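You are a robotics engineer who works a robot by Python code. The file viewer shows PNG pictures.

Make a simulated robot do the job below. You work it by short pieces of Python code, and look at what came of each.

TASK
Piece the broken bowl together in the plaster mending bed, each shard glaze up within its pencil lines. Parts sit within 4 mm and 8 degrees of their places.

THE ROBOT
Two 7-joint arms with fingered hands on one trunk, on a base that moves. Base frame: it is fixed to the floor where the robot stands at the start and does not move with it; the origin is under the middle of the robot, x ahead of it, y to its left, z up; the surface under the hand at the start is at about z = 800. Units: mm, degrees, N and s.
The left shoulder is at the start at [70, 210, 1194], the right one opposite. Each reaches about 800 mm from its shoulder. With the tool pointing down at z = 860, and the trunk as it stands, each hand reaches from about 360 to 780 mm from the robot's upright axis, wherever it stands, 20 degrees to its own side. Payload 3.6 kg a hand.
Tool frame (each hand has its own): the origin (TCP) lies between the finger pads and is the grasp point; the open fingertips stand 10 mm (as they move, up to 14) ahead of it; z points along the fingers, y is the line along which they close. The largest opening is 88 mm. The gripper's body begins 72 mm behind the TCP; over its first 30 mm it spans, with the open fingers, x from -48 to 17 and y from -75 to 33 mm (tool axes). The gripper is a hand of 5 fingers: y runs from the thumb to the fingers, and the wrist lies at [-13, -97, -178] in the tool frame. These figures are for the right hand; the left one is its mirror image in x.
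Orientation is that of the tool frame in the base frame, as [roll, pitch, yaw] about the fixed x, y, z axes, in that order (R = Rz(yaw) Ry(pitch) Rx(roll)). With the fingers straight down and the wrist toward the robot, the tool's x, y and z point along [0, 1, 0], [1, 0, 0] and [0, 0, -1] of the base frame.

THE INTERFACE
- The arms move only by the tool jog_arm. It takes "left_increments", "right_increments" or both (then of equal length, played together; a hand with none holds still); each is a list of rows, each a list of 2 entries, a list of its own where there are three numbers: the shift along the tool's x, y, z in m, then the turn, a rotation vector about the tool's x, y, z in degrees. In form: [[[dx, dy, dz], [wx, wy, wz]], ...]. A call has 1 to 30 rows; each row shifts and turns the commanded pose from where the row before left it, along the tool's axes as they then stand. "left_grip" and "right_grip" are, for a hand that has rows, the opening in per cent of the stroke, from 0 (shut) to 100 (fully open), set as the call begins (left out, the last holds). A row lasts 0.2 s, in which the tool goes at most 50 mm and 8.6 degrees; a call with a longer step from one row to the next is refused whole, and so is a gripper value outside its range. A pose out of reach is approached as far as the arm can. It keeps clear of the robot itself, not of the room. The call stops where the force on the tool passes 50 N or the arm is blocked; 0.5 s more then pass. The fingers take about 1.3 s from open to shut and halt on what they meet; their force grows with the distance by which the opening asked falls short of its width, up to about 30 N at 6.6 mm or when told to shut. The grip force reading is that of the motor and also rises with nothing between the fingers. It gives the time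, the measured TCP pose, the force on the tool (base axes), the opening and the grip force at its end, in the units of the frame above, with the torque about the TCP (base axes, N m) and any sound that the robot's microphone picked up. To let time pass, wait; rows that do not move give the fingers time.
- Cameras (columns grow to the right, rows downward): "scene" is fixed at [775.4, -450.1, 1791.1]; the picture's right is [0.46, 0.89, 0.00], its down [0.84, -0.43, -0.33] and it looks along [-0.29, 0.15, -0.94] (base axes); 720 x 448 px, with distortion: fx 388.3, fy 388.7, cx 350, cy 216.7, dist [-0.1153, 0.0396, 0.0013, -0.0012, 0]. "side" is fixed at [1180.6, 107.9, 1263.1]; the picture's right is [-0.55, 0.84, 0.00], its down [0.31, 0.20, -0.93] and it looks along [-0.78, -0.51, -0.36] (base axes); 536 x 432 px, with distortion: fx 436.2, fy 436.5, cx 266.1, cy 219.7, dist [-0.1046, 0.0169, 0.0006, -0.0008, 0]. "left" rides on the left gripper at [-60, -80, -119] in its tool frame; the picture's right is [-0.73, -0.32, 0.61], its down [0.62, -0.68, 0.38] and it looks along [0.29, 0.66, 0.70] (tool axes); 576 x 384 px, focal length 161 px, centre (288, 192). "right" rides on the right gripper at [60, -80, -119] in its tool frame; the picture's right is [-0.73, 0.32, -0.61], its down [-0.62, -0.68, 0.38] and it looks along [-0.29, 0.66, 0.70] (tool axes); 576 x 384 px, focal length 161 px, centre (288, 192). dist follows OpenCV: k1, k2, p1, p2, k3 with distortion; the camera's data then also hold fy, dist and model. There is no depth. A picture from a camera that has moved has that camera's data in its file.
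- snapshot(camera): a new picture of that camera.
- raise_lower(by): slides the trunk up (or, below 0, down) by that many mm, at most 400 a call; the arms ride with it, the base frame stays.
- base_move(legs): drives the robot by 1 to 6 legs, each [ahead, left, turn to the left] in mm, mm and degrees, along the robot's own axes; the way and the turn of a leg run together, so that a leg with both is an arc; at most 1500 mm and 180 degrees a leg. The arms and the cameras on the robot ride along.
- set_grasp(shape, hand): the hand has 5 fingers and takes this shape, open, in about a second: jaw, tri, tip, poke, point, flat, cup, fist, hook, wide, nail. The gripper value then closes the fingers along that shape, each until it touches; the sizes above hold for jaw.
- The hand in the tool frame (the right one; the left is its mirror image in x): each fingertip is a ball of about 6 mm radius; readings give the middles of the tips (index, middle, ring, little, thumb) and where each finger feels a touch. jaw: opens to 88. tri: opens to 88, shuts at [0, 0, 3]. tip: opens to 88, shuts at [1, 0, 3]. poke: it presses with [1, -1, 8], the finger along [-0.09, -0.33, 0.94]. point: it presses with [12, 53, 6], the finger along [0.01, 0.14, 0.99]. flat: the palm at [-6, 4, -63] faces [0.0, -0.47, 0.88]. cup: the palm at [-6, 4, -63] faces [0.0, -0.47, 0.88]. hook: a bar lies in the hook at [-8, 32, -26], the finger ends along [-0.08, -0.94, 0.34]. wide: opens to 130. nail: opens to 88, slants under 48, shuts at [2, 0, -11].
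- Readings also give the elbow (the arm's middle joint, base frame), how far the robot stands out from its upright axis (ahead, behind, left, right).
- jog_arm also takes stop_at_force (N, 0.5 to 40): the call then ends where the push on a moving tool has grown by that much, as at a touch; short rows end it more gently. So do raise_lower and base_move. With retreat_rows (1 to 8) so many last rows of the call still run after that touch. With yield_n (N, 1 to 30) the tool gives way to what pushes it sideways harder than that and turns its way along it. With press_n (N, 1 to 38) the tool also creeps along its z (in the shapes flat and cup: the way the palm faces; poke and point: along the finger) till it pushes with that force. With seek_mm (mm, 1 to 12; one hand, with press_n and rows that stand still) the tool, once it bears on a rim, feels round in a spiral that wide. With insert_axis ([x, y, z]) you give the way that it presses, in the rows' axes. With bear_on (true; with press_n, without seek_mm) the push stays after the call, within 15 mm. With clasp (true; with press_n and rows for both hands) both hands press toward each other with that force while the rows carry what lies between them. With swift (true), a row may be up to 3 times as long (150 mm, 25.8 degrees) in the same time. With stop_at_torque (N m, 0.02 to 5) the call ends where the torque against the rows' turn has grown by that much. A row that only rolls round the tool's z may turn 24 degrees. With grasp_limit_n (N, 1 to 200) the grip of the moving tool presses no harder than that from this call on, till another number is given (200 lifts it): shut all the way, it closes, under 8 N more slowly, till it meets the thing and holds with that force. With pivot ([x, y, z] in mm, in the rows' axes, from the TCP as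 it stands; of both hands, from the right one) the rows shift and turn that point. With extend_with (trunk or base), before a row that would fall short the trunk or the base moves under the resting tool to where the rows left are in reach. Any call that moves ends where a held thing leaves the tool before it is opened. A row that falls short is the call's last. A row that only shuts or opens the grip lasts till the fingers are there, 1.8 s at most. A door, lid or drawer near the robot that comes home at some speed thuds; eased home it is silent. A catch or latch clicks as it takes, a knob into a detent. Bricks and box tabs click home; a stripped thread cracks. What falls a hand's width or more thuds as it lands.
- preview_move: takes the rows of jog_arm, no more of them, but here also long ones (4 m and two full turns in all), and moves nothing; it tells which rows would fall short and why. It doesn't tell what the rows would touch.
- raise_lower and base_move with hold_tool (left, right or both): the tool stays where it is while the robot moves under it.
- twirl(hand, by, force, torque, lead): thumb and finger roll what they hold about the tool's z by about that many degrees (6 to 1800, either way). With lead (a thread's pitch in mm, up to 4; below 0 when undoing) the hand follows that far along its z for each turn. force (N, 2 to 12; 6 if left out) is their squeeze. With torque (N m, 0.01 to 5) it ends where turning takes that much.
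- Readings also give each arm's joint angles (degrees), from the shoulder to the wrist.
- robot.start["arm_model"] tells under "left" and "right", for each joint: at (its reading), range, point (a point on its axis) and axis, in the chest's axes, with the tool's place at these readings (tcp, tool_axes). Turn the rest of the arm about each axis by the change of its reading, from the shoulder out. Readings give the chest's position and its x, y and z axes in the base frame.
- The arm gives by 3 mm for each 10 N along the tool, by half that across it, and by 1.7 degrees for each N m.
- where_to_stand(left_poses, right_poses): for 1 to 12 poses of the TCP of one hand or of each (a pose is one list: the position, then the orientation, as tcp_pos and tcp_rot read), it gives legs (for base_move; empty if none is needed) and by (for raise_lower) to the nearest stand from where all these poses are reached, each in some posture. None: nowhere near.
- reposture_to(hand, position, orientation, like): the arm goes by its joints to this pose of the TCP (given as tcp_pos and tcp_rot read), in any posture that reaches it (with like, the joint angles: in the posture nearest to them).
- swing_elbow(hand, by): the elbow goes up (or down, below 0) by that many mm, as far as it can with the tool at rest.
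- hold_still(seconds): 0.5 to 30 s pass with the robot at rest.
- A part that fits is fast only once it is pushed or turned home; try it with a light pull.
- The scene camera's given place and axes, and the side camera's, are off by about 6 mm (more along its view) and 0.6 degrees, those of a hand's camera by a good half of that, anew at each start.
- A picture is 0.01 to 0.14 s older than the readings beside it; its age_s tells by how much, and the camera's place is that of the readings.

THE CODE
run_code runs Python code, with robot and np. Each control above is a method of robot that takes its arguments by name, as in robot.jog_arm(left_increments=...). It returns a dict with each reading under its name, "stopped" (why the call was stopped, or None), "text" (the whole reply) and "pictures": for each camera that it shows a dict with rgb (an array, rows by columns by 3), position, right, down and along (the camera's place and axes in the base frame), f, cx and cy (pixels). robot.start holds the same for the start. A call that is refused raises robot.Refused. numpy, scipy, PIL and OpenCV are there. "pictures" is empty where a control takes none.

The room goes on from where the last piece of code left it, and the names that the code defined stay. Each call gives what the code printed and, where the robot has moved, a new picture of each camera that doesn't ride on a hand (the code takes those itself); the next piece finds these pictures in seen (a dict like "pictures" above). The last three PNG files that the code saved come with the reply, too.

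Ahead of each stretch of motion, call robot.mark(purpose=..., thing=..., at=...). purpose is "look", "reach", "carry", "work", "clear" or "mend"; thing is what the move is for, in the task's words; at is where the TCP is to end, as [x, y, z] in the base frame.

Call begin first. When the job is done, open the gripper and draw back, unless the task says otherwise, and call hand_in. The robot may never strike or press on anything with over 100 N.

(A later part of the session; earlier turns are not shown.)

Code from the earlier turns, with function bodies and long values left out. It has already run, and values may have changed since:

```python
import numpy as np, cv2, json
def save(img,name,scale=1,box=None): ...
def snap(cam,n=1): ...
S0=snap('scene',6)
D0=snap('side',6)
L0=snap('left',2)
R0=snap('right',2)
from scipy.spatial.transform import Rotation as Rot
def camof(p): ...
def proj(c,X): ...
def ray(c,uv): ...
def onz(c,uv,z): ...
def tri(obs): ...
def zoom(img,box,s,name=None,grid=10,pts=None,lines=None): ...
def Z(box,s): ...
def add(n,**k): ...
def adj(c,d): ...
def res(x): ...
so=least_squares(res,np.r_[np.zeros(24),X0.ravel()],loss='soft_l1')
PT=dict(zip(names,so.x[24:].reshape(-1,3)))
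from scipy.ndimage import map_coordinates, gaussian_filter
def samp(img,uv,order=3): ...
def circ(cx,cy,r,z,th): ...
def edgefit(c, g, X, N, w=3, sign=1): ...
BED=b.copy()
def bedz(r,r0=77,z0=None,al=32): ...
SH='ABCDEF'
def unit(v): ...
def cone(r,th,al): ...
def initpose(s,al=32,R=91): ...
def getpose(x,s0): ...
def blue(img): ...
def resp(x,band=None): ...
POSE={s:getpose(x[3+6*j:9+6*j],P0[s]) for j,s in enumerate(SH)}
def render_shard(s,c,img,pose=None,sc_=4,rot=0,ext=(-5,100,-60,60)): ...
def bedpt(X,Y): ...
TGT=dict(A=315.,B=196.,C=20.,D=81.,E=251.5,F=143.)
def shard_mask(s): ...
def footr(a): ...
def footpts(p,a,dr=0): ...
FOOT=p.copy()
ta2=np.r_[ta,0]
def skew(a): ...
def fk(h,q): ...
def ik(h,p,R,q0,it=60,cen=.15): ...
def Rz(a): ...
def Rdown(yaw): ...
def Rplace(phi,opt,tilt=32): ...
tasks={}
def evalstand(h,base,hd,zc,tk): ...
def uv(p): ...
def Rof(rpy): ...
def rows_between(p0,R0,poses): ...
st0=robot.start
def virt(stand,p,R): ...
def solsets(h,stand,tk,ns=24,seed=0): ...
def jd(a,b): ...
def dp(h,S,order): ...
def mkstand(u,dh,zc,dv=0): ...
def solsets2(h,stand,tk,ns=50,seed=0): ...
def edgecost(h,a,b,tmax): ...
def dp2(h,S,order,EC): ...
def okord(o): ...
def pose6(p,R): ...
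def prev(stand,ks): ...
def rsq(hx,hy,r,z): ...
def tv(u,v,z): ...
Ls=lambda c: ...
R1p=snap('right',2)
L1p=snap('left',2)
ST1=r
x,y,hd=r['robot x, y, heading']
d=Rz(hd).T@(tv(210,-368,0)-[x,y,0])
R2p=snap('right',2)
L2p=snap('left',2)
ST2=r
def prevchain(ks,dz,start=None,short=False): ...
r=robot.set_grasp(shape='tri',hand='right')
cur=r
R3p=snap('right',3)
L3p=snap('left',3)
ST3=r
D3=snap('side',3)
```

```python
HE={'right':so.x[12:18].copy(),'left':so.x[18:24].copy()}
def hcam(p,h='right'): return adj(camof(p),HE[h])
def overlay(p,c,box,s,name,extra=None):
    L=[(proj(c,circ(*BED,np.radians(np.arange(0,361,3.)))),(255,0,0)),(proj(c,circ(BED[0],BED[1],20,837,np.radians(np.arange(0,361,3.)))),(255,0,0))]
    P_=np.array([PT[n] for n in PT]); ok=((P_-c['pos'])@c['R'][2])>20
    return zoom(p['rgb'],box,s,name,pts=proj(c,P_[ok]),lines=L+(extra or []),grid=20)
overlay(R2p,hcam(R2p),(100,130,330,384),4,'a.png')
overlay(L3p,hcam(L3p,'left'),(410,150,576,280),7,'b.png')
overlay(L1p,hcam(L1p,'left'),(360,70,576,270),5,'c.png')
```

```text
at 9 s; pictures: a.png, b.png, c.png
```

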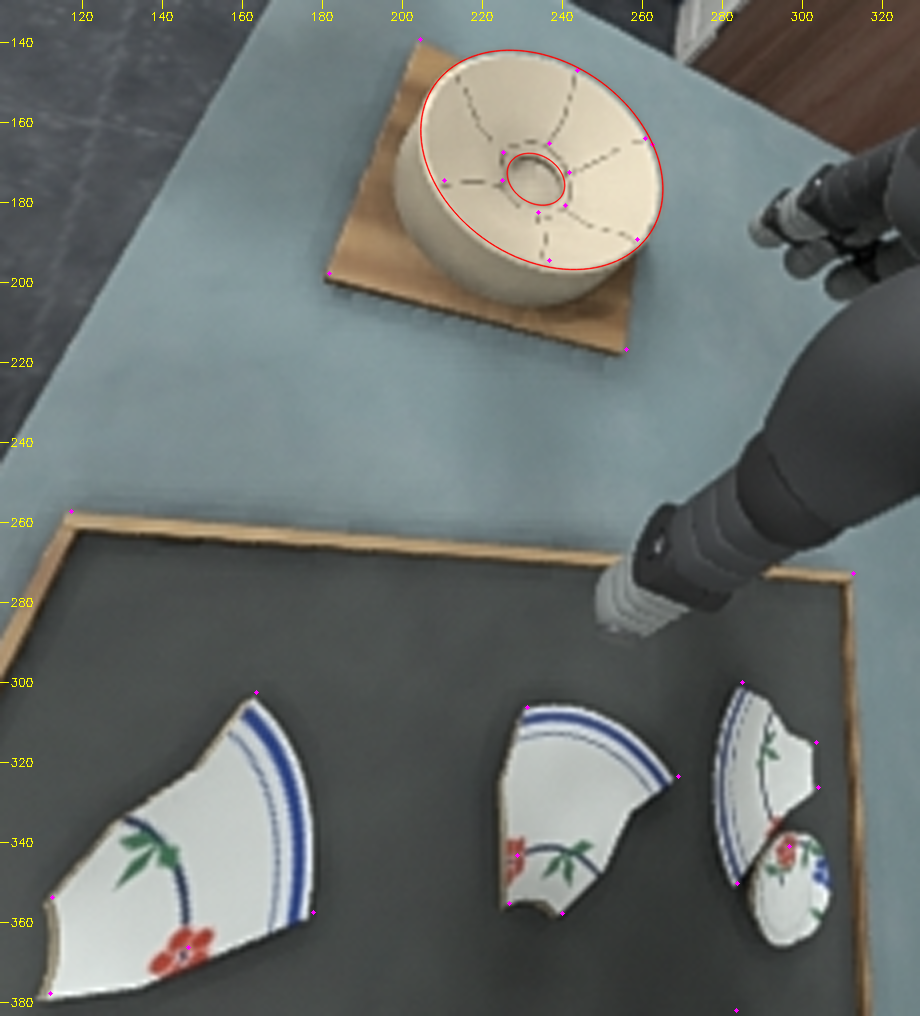

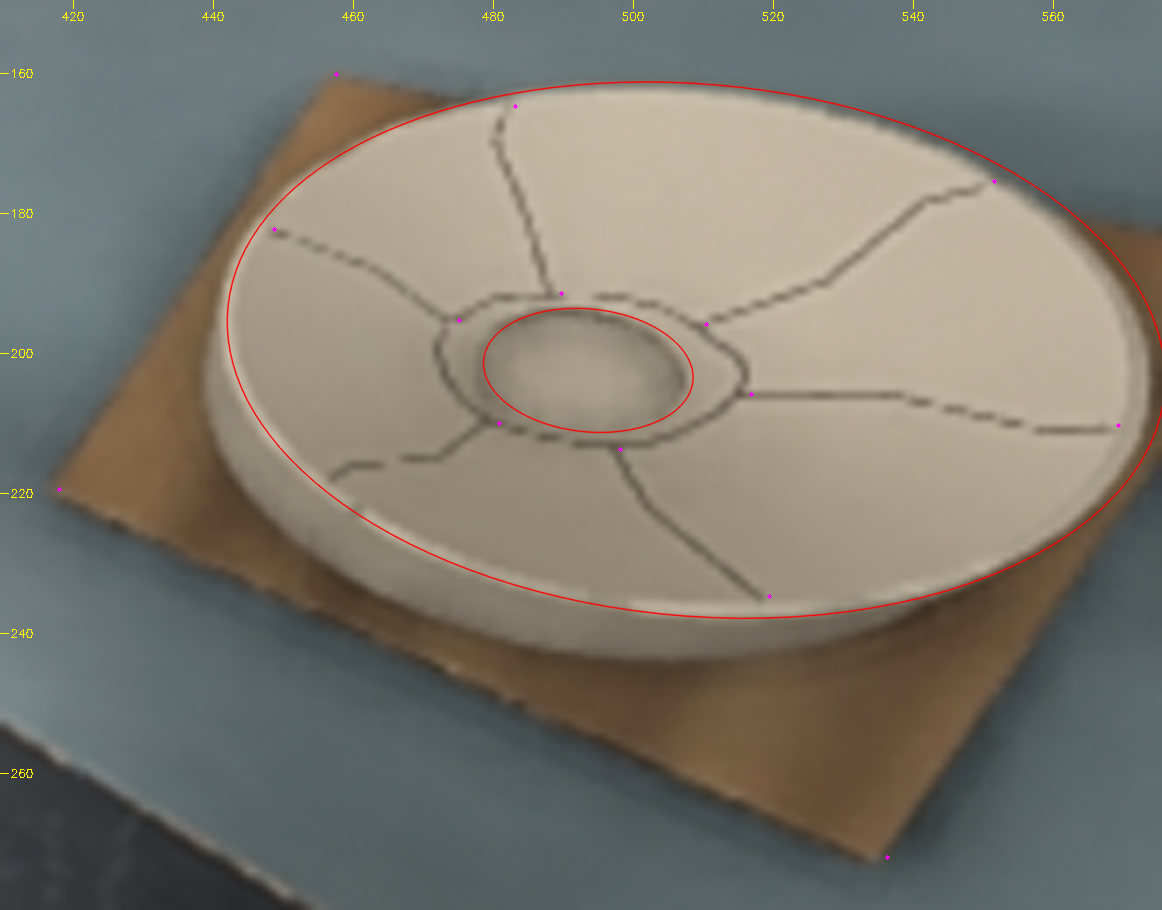

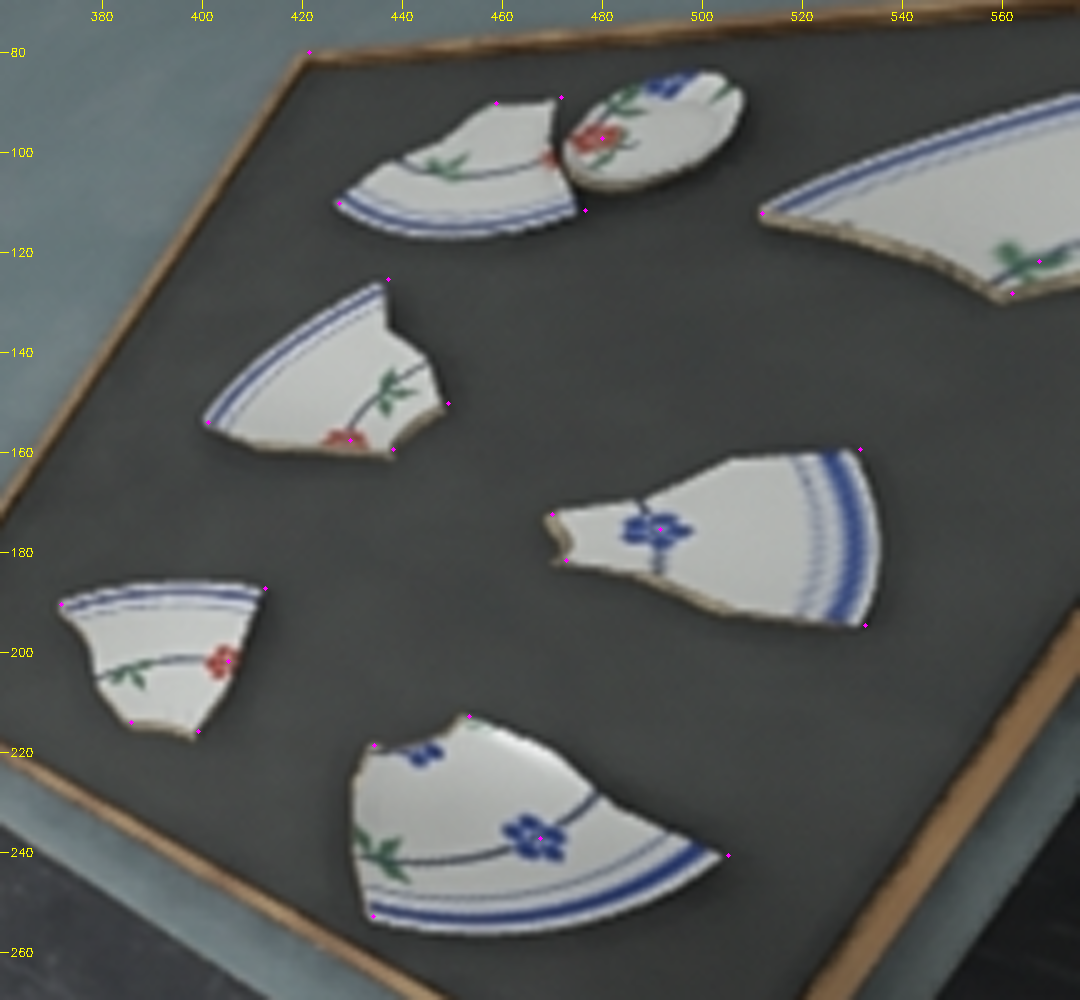

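```python
from scipy.spatial.transform import Slerp
from scipy.interpolate import PchipInterpolator
def tcp(r=None,h='right'):
    r=r or cur; return np.array(r[h+'_tcp_pos'],float),Rof(r[h+'_tcp_rot'])
def path(ways,vmax=42,wmax=7.5,start=None,ease=True,blend=.3,nmax=30):
    # ways: list of (p,R); polyline with rounded corners, resampled into rows
    p0,R0=start or tcp(); W=[(p0,R0)]+[(np.asarray(p,float),R) for p,R in ways]
    Pd=[];Rd=[]
    for (a,Ra),(b,Rb) in zip(W[:-1],W[1:]):
        ang=np.degrees(Rot.from_matrix(Ra.T@Rb).magnitude()); n=max(2,int(40*max(np.linalg.norm(b-a)/vmax,ang/wmax)))
        s=np.arange(n)/n; Pd.append(a+(b-a)*s[:,None]); Rd.append(Slerp([0,1],Rot.from_matrix([Ra,Rb]))(s).as_quat())
    Pd=np.vstack(Pd+[W[-1][0][None]]); Q=np.vstack(Rd+[Rot.from_matrix(W[-1][1]).as_quat()[None]])
    for i in range(1,len(Q)):
        if Q[i]@Q[i-1]<0: Q[i]*=-1
    if len(W)>2 and blend:
        from scipy.ndimage import gaussian_filter1d
        sg=40*blend; k=min(int(4*sg),len(Pd)-1)
        def sm(A):
            B=np.vstack([2*A[0]-A[k:0:-1],A,2*A[-1]-A[-2:-k-2:-1]]); return gaussian_filter1d(B,sg,axis=0)[k:-k]
        Pd2=sm(Pd); Q2=sm(Q); Pd2[0],Pd2[-1],Q2[0],Q2[-1]=Pd[0],Pd[-1],Q[0],Q[-1]; Pd,Q=Pd2,Q2
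    Rr=Rot.from_quat(Q)
    ds=np.maximum(np.linalg.norm(np.diff(Pd,axis=0),axis=1)/vmax,np.degrees((Rr[:-1].inv()*Rr[1:]).magnitude())/wmax); S=np.r_[0,np.cumsum(ds+1e-9)]
    n=max(1,int(np.ceil(S[-1]+(1.0 if ease and S[-1]>2 else 0)))); w=np.ones(n)
    if ease and n>=4: w[0]=w[-1]=.5
    t=np.cumsum(w)/w.sum()*S[-1]; t[-1]=S[-1]
    Pn=np.stack([np.interp(t,S,Pd[:,k]) for k in range(3)],1); Rn=Slerp(S,Rr)(np.minimum(t,S[-1])).as_matrix()
    return rows_between(p0,R0,list(zip(Pn,Rn)))
def brief(r):
    print('t',r['time'],'stop',r['stopped'],'pos',r['right_tcp_pos'],'rot',r['right_tcp_rot'],'F',r['right_contact_force'],'T',r['right_wrist_torque'],'w',r['right_gripper_width'],'ff',r['right_finger_force'])
    print('   tips',[r['right_fingertips'][i] for i in (0,1,4)],'q',r['right_joint angles'],'chest',r['chest position'])
    known=set(st0.keys())
    for k in r:
        if k not in known: print('   ',k,r[k])
LOG=[]
def jog(rows,check=True,**kw):
    global cur
    if check:
        t=robot.preview_move(right_increments=rows[:30])['text'].split('\n')[0]
        if 'every' not in t: print('PREVIEW',t); return None
    r=robot.jog_arm(right_increments=rows,**kw); cur=r; LOG.append(r); brief(r); return r
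VIEWS={}
def view(name,n=2,cams=('right',)):
    for c in cams:
        p=snap(c,n); p.pop('ims'); p['state']={k:v for k,v in cur.items() if k!='pictures'}; p['cam']=c; VIEWS[name+'_'+c[:2]]=p
    return VIEWS[name+'_'+cams[0][:2]]
GA=30
Rg=Rdown(-119+GA); pg=np.array([FOOT[0],FOOT[1],875.])
robot.mark(purpose="reach",thing="foot shard of the bowl",at=[397,-523,825])
rows=path([(pg+[15,10,60],Rg),(pg,Rg)]); print(len(rows))
jog(rows,right_grip=78)
p=view('Gh',3); save(p['rgb'],'a.png',2)
c=hcam(p); overlay(p,c,(170,150,370,384),5,'b.png',extra=[(proj(c,footpts(FOOT,ta2)),(255,0,0))])
```

```text
12
t 12.3 stop None pos [395.7, -520.5, 875.5] rot [179.9, -0.1, 0.8] F [0.7, 0.0, 0.2] T [-0.01, 0.04, -0.01] w 69.0 ff 0.0
   tips [[7.7, 40.5, 2.9], [-7.2, 39.9, 2.5], [-0.2, -41.0, 2.5]] q [-35.8, 44.9, 45.5, 79.3, 46.8, -47.4, 14.4] chest [651.2, 183.8, 1279.0]
    right joints allow a turn about the tool's z of [80.0, -70.0]
at 12 s; pictures: scene, side, a.png, b.png
```

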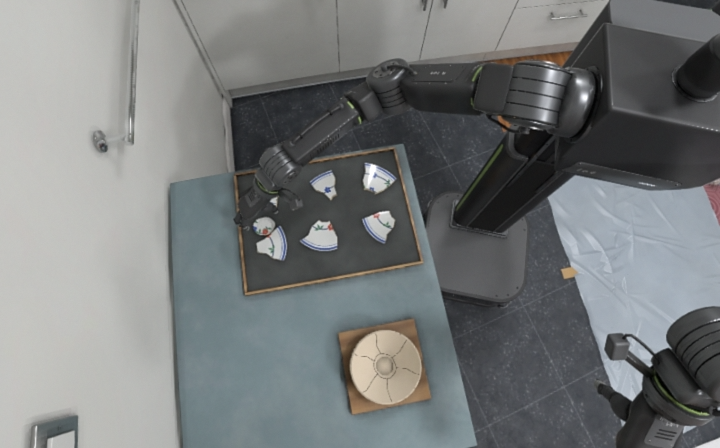

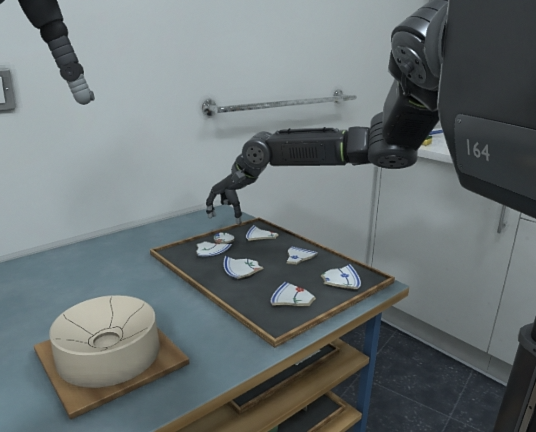

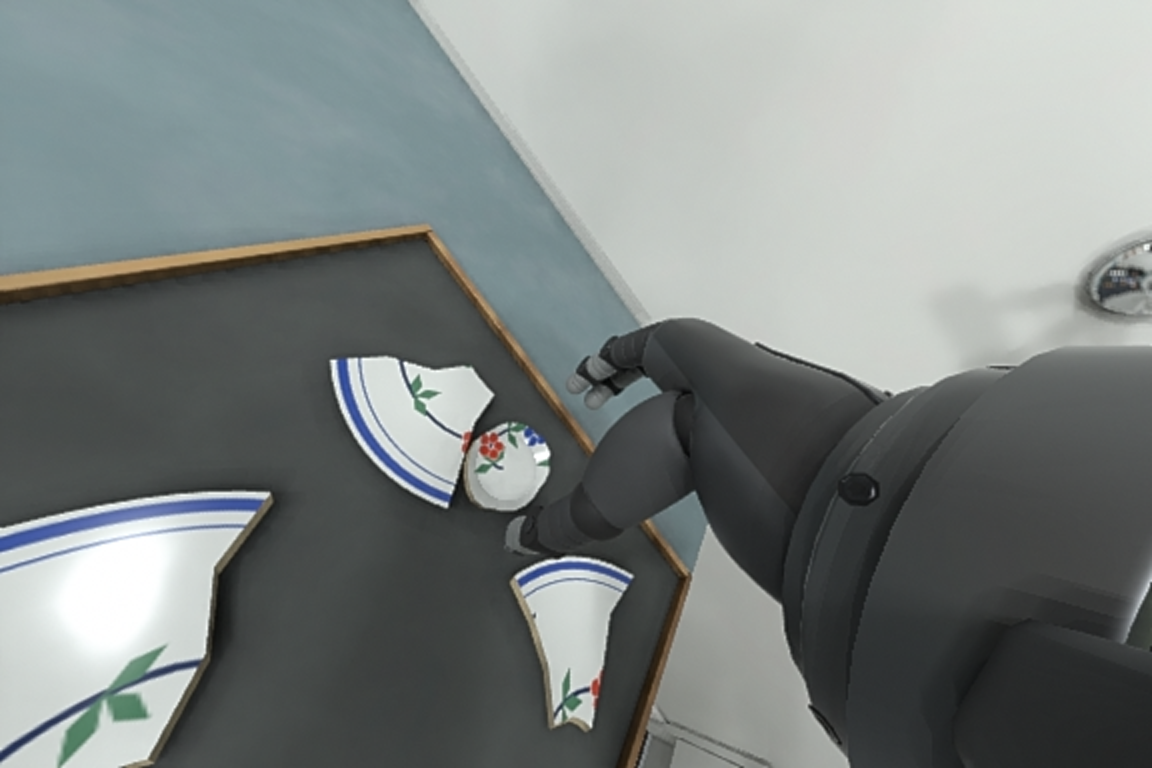

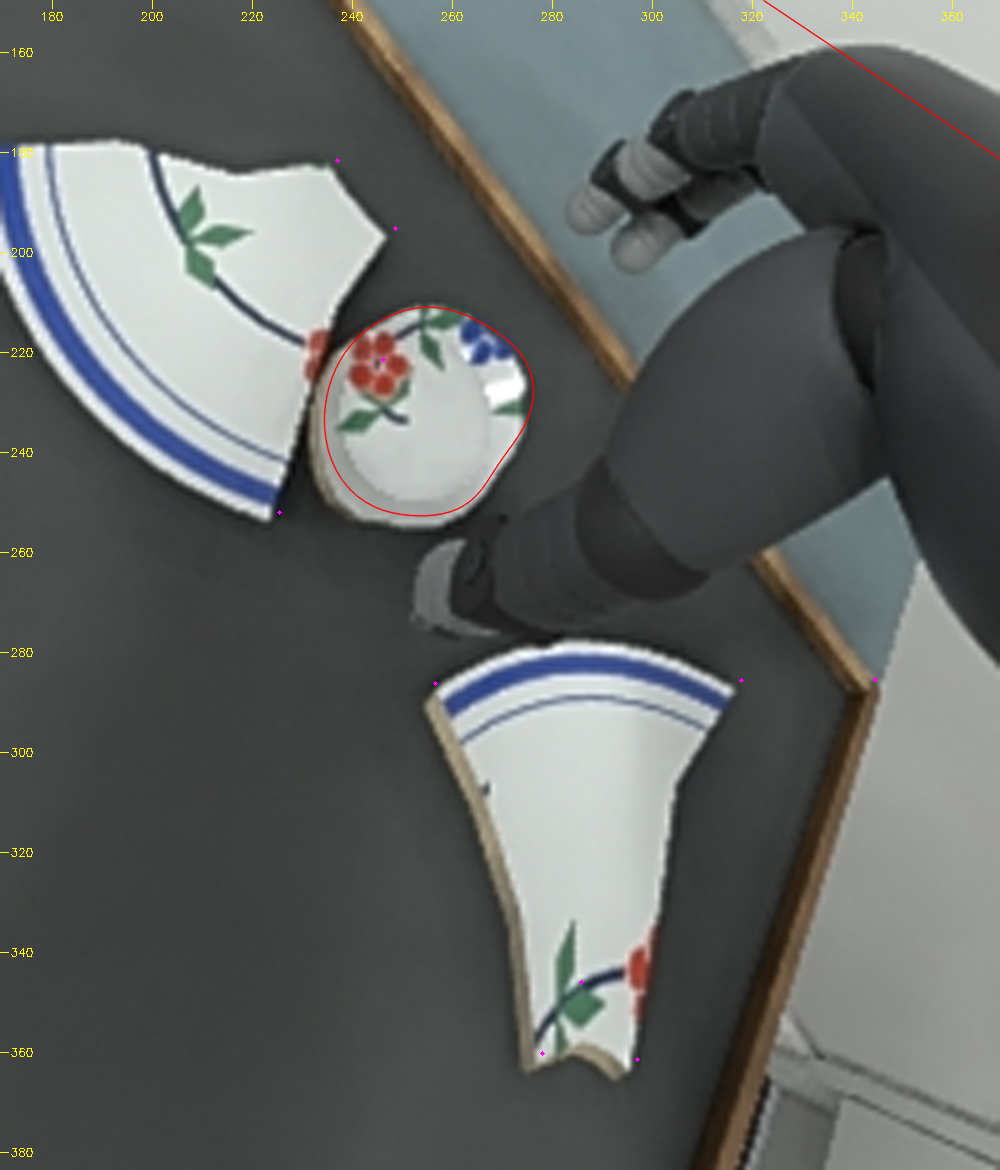

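```python
def reg(name,p,cam,state):
    q={k:v for k,v in p.items() if k!='ims'}; q['cam']=cam; q['state']={k:v for k,v in state.items() if k!='pictures'}; VIEWS[name]=q
for nm,p,cam,stt in [('S0',S0,'scene',st0),('D0',D0,'side',st0),('R0',R0,'right',st0),('L0',L0,'left',st0),('R1',R1p,'right',ST1),('L1',L1p,'left',ST1),('R2',R2p,'right',ST2),('L2',L2p,'left',ST2),('R3',R3p,'right',ST3),('L3',L3p,'left',ST3)]: reg(nm,p,cam,stt)
HE['scene']=so.x[0:6].copy(); HE['side']=so.x[6:12].copy()
def vcam(n): p=VIEWS[n]; return adj(camof(p),HE[p['cam']]+p.get('d',np.zeros(6)))
def plan_axes(im,ext,sc_):
    im=im.copy()
    for v in range(int(np.ceil(ext[0]/10))*10,int(ext[1]),10):
        X=int((v-ext[0])*sc_); cv2.line(im,(X,0),(X,6),(255,0,0),1); cv2.putText(im,str(v),(X-10,17),0,.35,(255,0,0),1)
    for v in range(int(np.ceil(ext[2]/10))*10,int(ext[3]),10):
        Y=int((ext[3]-v)*sc_); cv2.line(im,(0,Y),(6,Y),(255,0,0),1); cv2.putText(im,str(v),(8,Y+4),0,.35,(255,0,0),1)
    return im
xs=np.arange(-85,85,1/6); X,Y=np.meshgrid(xs,xs[::-1])
im=np.clip(samp(VIEWS['L3']['f32'],proj(vcam('L3'),bedpt(X,Y))+[-1.2,.3]),0,255).astype(np.uint8)
save(plan_axes(im,(-85,85,-85,85),6),'a.png')
p=VIEWS['Gh_ri']; zoom(p['rgb'],(220,200,290,270),14,'b.png')
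zoom(p['rgb'],(0,235,150,384),7,'c.png')
```

```text
at 12 s; pictures: a.png, b.png, c.png
```

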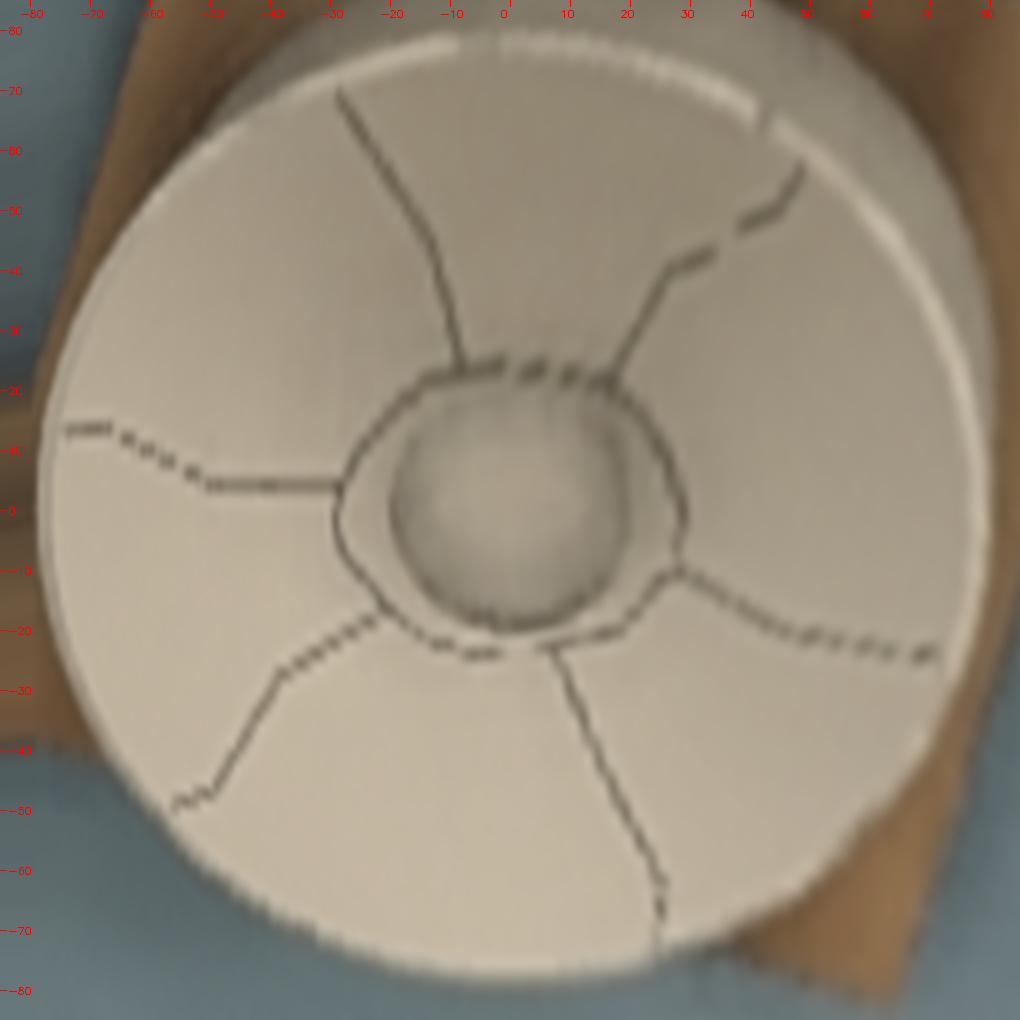

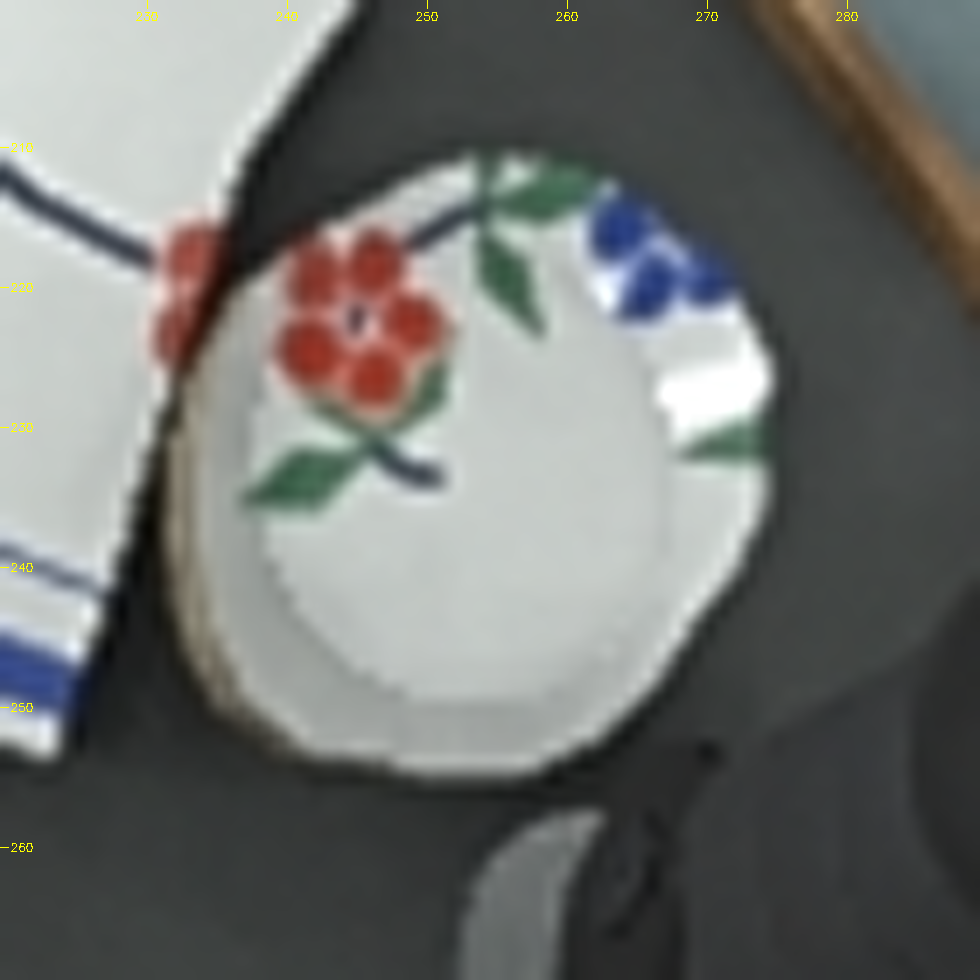

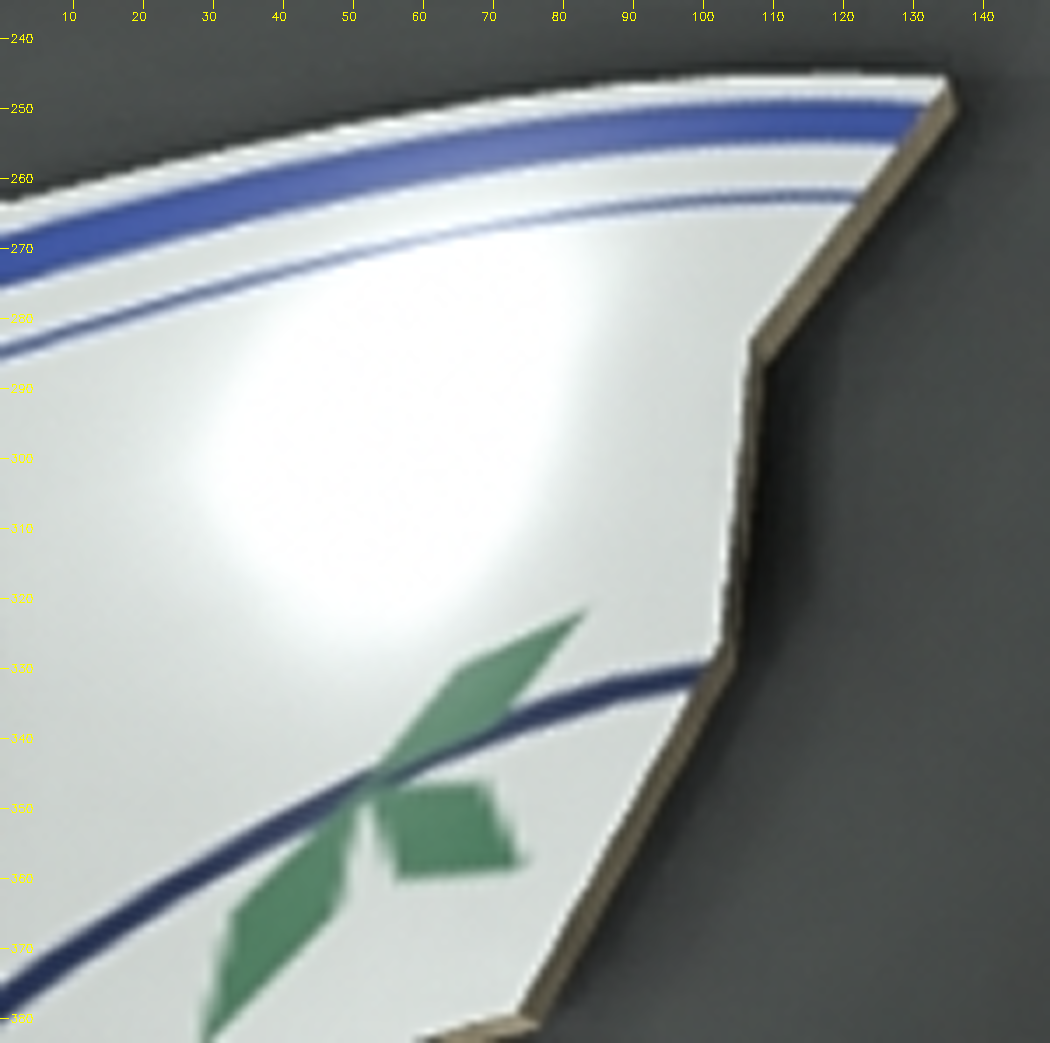

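```python
src=r'''
from scipy.sparse import lil_matrix
RING='CDFBEA'   # counter-clockwise; crack i is the clockwise edge of RING[i]
def unw(a,c): return (a-c+np.pi)%(2*np.pi)-np.pi+c
class Shape:
    def __init__(s,v):
        s.v=v; s.al,s.R,s.rb,s.rt,s.gap,s.r0,s.bR,s.bRin,s.bh=v[:9]; s.vine=v[9:13]
        c=v[13:13+42].reshape(6,7)
        s.cr=[np.array([q[0:2],q[2:4],q[4:6],[s.R*np.cos(np.radians(q[6])),s.R*np.sin(np.radians(q[6]))]]) for q in c]
        fr=v[55:55+18].reshape(6,3); s.inn=[]
        for i in range(6):
            a,b=s.cr[i][0],s.cr[(i+1)%6][0]; ta=np.arctan2(a[1],a[0]); tb=unw(np.arctan2(b[1],b[0]),ta+1)
            t=ta+(tb-ta)*np.array([.25,.5,.75]); s.inn.append(np.vstack([a,np.stack([fr[i]*np.cos(t),fr[i]*np.sin(t)],1),b]))
        s.tn=np.tan(np.radians(s.al))
    def up(s,xy,floor=False):
        r=np.hypot(xy[...,0],xy[...,1]); return np.concatenate([xy,((np.maximum(r,s.r0) if floor else r)*s.tn)[...,None]],-1)
    def span(s,i):
        a,b=s.cr[i][3],s.cr[(i+1)%6][3]; ta=unw(np.arctan2(a[1],a[0]),np.radians(60*i-15)); return ta,unw(np.arctan2(b[1],b[0]),ta+1)
    def vr(s,t): return np.polyval(s.vine,(t-2.9)/3)
    def poly(s,P,k,sg,g):
        out=[];nn=[]
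        for a,b in zip(P[:-1],P[1:]):
            d=b-a; n=sg*np.array([d[1],-d[0]])/np.hypot(*d); f=(np.arange(k)+1)/(k+1)
            out.append(a+d*f[:,None]-g*n); nn.append(np.tile(n,(k,1)))
        return np.vstack(out),np.vstack(nn)
    def curves(s,o):
        # returns xy, outward normal (plan), kind, z override
        L=[]
        def arc(r,t,kind,sg=1): e=np.stack([np.cos(t),np.sin(t)],1); L.append((e*np.reshape(r,(-1,1)),e*sg,kind))
        if o in RING:
            i=RING.index(o); a,b=s.span(i); t=a+(b-a)*np.linspace(.1,.9,14)
            arc(s.rb,t,1); arc(s.rt,t,2); arc(s.R,t,4); tv=a+(b-a)*np.linspace(.15,.85,14); arc(s.vr(tv),tv,3)
            L.append(s.poly(s.cr[i],4,1,s.gap)+(0,)); L.append(s.poly(s.cr[(i+1)%6],4,-1,s.gap)+(0,)); L.append(s.poly(s.inn[i],2,-1,s.gap)+(0,))
        elif o=='G':
            for i in range(6): L.append(s.poly(s.inn[i],2,1,s.gap)+(0,))
        elif o=='bed':
            for i in range(6): L.append(s.poly(s.cr[i],4,1,0)+(5,)); L.append(s.poly(s.inn[i],2,1,0)+(5,))
            arc(s.bR,np.linspace(0,2*np.pi,60,endpoint=False),6)
        xy=np.vstack([l[0] for l in L]); n=np.vstack([l[1] for l in L]); kind=np.concatenate([np.full(len(l[0]),l[2]) for l in L])
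        X=s.up(xy); N=(s.up(xy+n*.01)-X)*100; tg=np.stack([-n[:,1],n[:,0]],1); T=(s.up(xy+tg*.01)-X)*100
        if o=='bed': m=kind==6; X[m,2]=s.bh; N[m,2]=0
        return X,N,T,kind
    def outline(s,o,step=2.):
        def dens(P): return np.vstack([np.linspace(a,b,max(2,int(np.hypot(*(b-a))/step)),endpoint=False) for a,b in zip(P[:-1],P[1:])]+[P[-1:]])
        if o=='G': return s.up(dens(np.vstack([p[:-1] for p in s.inn]+[s.inn[0][:1]])))
        i=RING.index(o); a,b=s.span(i); t=np.linspace(a,b,30)
        return s.up(dens(np.vstack([s.cr[i][:-1],s.R*np.stack([np.cos(t),np.sin(t)],1),s.cr[(i+1)%6][-2::-1],s.inn[i][-2::-1]])))
def feat(p):
    if 'fe' not in p:
        f=p['f32'].astype(float)
        from scipy.ndimage import spline_filter
        p['fe']={k:spline_filter(v,3) for k,v in dict(R=f[...,0],G=f[...,1],B=f[...,2]).items()}
    return p['fe']
def sm3(p,uv):
    fe=feat(p); return np.stack([map_coordinates(fe[k],[uv[...,1],uv[...,0]],order=3,prefilter=False,mode='nearest') for k in 'RGB'],-1)
def measure(p,c,sh,o,pose,w=2.,mask=None):
    Rm,t=pose; X,N,T,kind=sh.curves(o); Xw=X@Rm.T+t; H,W=p['rgb'].shape[:2]
    dep=(Xw-c['pos'])@c['R'][2]
    if dep.min()<15: return None
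    q=proj(c,Xw); tt=proj(c,Xw+.2*T@Rm.T)-q; n=np.stack([tt[:,1],-tt[:,0]],1); n/=np.linalg.norm(n,axis=1,keepdims=True)
    sc=((proj(c,Xw+.2*N@Rm.T)-q)*n).sum(1)*5; n*=np.sign(sc)[:,None]; sc=abs(sc)   # px per plan mm
    ok=(q[:,0]>4)&(q[:,0]<W-5)&(q[:,1]>4)&(q[:,1]<H-5)
    cb=Rm.T@(c['pos']-t); vd=cb-X; vd/=np.linalg.norm(vd,axis=1,keepdims=True)
    r=np.hypot(X[:,0],X[:,1]); sn=np.stack([-X[:,0]/r*sh.tn,-X[:,1]/r*sh.tn,np.ones(len(r))],1); sn/=np.linalg.norm(sn,axis=1,keepdims=True)
    ok&=((sn*vd).sum(1)>.3)|(kind==6)
    if o=='bed': ok&=(kind==6)|(r<74)
    if not ok.any(): return None
    ss=np.arange(-w-4,w+4.01,.125); V_=sm3(p,q[:,None]+ss[None,:,None]*n[:,None])
    face=((proj(c,Xw-6*Rm[:,2])-q)*n).sum(1)   # >0: fracture face is seen, this wide
    off=np.zeros(len(X)); good=np.zeros(len(X),bool); sig=np.full(len(X),.25); win=abs(ss)<=w
    for j in np.where(ok)[0]:
        v=V_[j]; k=kind[j]; at=lambda f,x: np.interp(x,ss,f)
        if k in (0,4,6):
            f=v[:,2] if k!=6 else v[:,0]; d=-np.gradient(f,ss)
            if k==6: d=d
            if k==4 and sc[j]<.75: continue
            i=np.argmax(np.where(win,d,-1e9))
            if abs(ss[i])>w-.13: continue
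            ins=np.array([at(v[:,ch],ss[i]-(1.0 if k==4 else 1.6)) for ch in range(3)])
            if k!=6:
                if ins.min()<125 or np.ptp(ins)>34 or d[i]<16: continue
                if k==0 and .35<face[j]<2.2: sig[j]=.8
            elif d[i]<10 or ins[0]<130: continue
            off[j]=ss[i]+.125*.5*(d[i-1]-d[i+1])/(d[i-1]-2*d[i]+d[i+1]-1e-9); good[j]=True
            if k==6: sig[j]=.35
        else:
            if k==1: f=v[:,2]-v[:,0]; hw=max(1.4,2.6*sc[j]); th=22
            else: f=-v[:,0] if k!=5 else -v.mean(1); hw=max(1.5,1.3*sc[j]); th={2:14,3:25,5:9}[k]
            if k==2 and sc[j]<.65: continue
            if hw>3.9 and k==1:
                s2=np.arange(-w-hw-1,w+hw+1,.125); v2=sm3(p,q[j]+s2[:,None]*n[j]); f=v2[:,2]-v2[:,0]; S_=s2
            else: S_=ss; hw=min(hw,3.9)
            fl,fr=np.interp(S_-hw,S_,f),np.interp(S_+hw,S_,f); fs=gaussian_filter(f,max(1,hw*2.)); resp=fs-.5*(fl+fr)
            i=np.argmax(np.where(abs(S_)<=w,resp,-1e9))
            if abs(S_[i])>w-.13 or f[i]-max(fl[i],fr[i])<th: continue
            if k in (3,):
                col=v[i]
                if col[2]<col[1]-1 or col[0]>col[2]+3 or max(fl[i],fr[i])>-120 or abs(fl[i]-fr[i])>30: continue
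            if k==5 and (abs(fl[i]-fr[i])>22 or max(fl[i],fr[i])>-90): continue
            m=abs(S_-S_[i])<=hw; base=max(fl[i],fr[i]); g=np.clip(f[m]-(base+.4*(f[i]-base)),0,None)
            off[j]=(g*S_[m]).sum()/g.sum(); good[j]=True
            if k==5: sig[j]=.35
    if mask is not None: good&=mask(Xw,q,X,kind)
    if good.sum()<6: return None
    return dict(idx=np.where(good)[0],e=(q+off[:,None]*n)[good],n=n[good],sig=sig[good],kind=kind[good])
def padj(pose,d,cen):
    Rm,t=pose; R2=Rot.from_rotvec(np.radians(d[3:6])).as_matrix(); c=Rm@cen+t
    return R2@Rm,R2@(t-c)+c+d[:3]
def ocen(o): 
    if o in RING: return cone(60,np.radians(TGT[o]),32)
    return np.array([0,0,15.])
'''
exec(src)
cr0=[[28,-10,45.8,-20.3,65,-23.7,-14.5],[17,21.7,26.7,40,44.7,50,49.5],[-8.2,23.3,-13,44.5,-25,63.3,112.3],[-28.3,4,-50.5,4.2,-67,13.7,172.3],[-20.3,-17,-38.3,-28,-49.2,-47.2,218.4],[7.2,-23,15.5,-41.7,25.3,-61.7,285]]
fr0=[[29.2,27.6,27.3],[24.5,23.6,23.8],[25.9,26.3,27.0],[29,28.3,27.1],[25.6,24.8,24],[25.2,27.4,27.8]]
SV=np.r_[32,90,85.6,80.3,.2,19.5,79.6,20,47.,0,0,-19.3,52,np.ravel(cr0),np.ravel(fr0)]
sh=Shape(SV)
OP={s:(POSE[s][0]@Rz(-TGT[s]),POSE[s][1].copy()) for s in SH}
OP['G']=(Rz(-119),FOOT[:3]-[0,0,26*sh.tn]); OP['bed']=(np.eye(3),np.array([BED[0],BED[1],837-20*sh.tn]))
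def draw(vn,objs,box,s,name,M=None,poses=None):
    c=vcam(vn); L=[]; poses=poses or OP
    for o in objs:
        Rm,t=poses[o]
        if o=='bed':
            Ls_=[sh.up(np.vstack([np.linspace(a,b,5) for a,b in zip(P[:-1],P[1:])])) for P in sh.cr+sh.inn]; Ls_=[l[np.hypot(l[:,0],l[:,1])<78] for l in Ls_]+[circ(0,0,sh.bR,sh.bh,np.linspace(0,6.284,90))]
        else: Ls_=[sh.outline(o)]
        for l in Ls_:
            W=l@Rm.T+t
            if ((W-c['pos'])@c['R'][2]).min()>15: L.append((proj(c,W),(255,0,0)))
    pts=np.vstack([m['e'] for (v,o),m in M.items() if v==vn]) if M and any(v==vn for v,o in M) else None
    return zoom(VIEWS[vn]['rgb'],box,s,name,lines=L,pts=pts,grid=20)
M={}
for vn in VIEWS:
    for o in OP:
        m=measure(VIEWS[vn],vcam(vn),sh,o,OP[o],3.)
        if m: M[vn,o]=m
print({k:len(m['idx']) for k,m in M.items()})
draw('Gh_ri',OP,(0,160,330,384),4,'a.png',M); draw('L3',OP,(410,150,576,280),7,'b.png',M); draw('R0',OP,(105,110,320,315),5,'c.png',M)
```

```text
{('Gh_ri', 'A'): 61, ('Gh_ri', 'D'): 49, ('Gh_ri', 'E'): 34, ('Gh_ri', 'G'): 32, ('S0', 'A'): 31, ('S0', 'B'): 38, ('S0', 'C'): 37, ('S0', 'D'): 36, ('S0', 'E'): 34, ('S0', 'F'): 33, ('S0', 'G'): 39, ('S0', 'bed'): 148, ('D0', 'A'): 19, ('D0', 'B'): 33, ('D0', 'C'): 20, ('D0', 'D'): 38, ('D0', 'E'): 20, ('D0', 'F'): 24, ('D0', 'G'): 17, ('D0', 'bed'): 124, ('R0', 'A'): 33, ('R0', 'B'): 55, ('R0', 'C'): 78, ('R0', 'D'): 38, ('R0', 'E'): 33, ('R0', 'F'): 32, ('R0', 'G'): 29, ('R0', 'bed'): 85, ('L0', 'C'): 62, ('L0', 'E'): 9, ('L0', 'F'): 40, ('L0', 'bed'): 107, ('R1', 'A'): 31, ('R1', 'B'): 36, ('R1', 'C'): 42, ('R1', 'D'): 36, ('R1', 'E'): 35, ('R1', 'F'): 36, ('R1', 'G'): 25, ('R1', 'bed'): 81, ('L1', 'A'): 9, ('L1', 'B'): 69, ('L1', 'C'): 59, ('L1', 'D'): 37, ('L1', 'E'): 34, ('L1', 'F'):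 35, ('L1', 'G'): 28, ('L1', 'bed'): 96, ('R2', 'D'): 35, ('R2', 'E'): 52, ('R2', 'F'): 76, ('R2', 'G'): 36, ('R2', 'bed'): 139, ('L2', 'bed'): 136, ('R3', 'D'): 33, ('R3', 'E'): 37, ('R3', 'F'): 66, ('R3', 'G'): 25, ('R3', 'bed'): 117, ('L3', 'bed'): 150}
at 12 s; pictures: a.png, b.png, c.png
```

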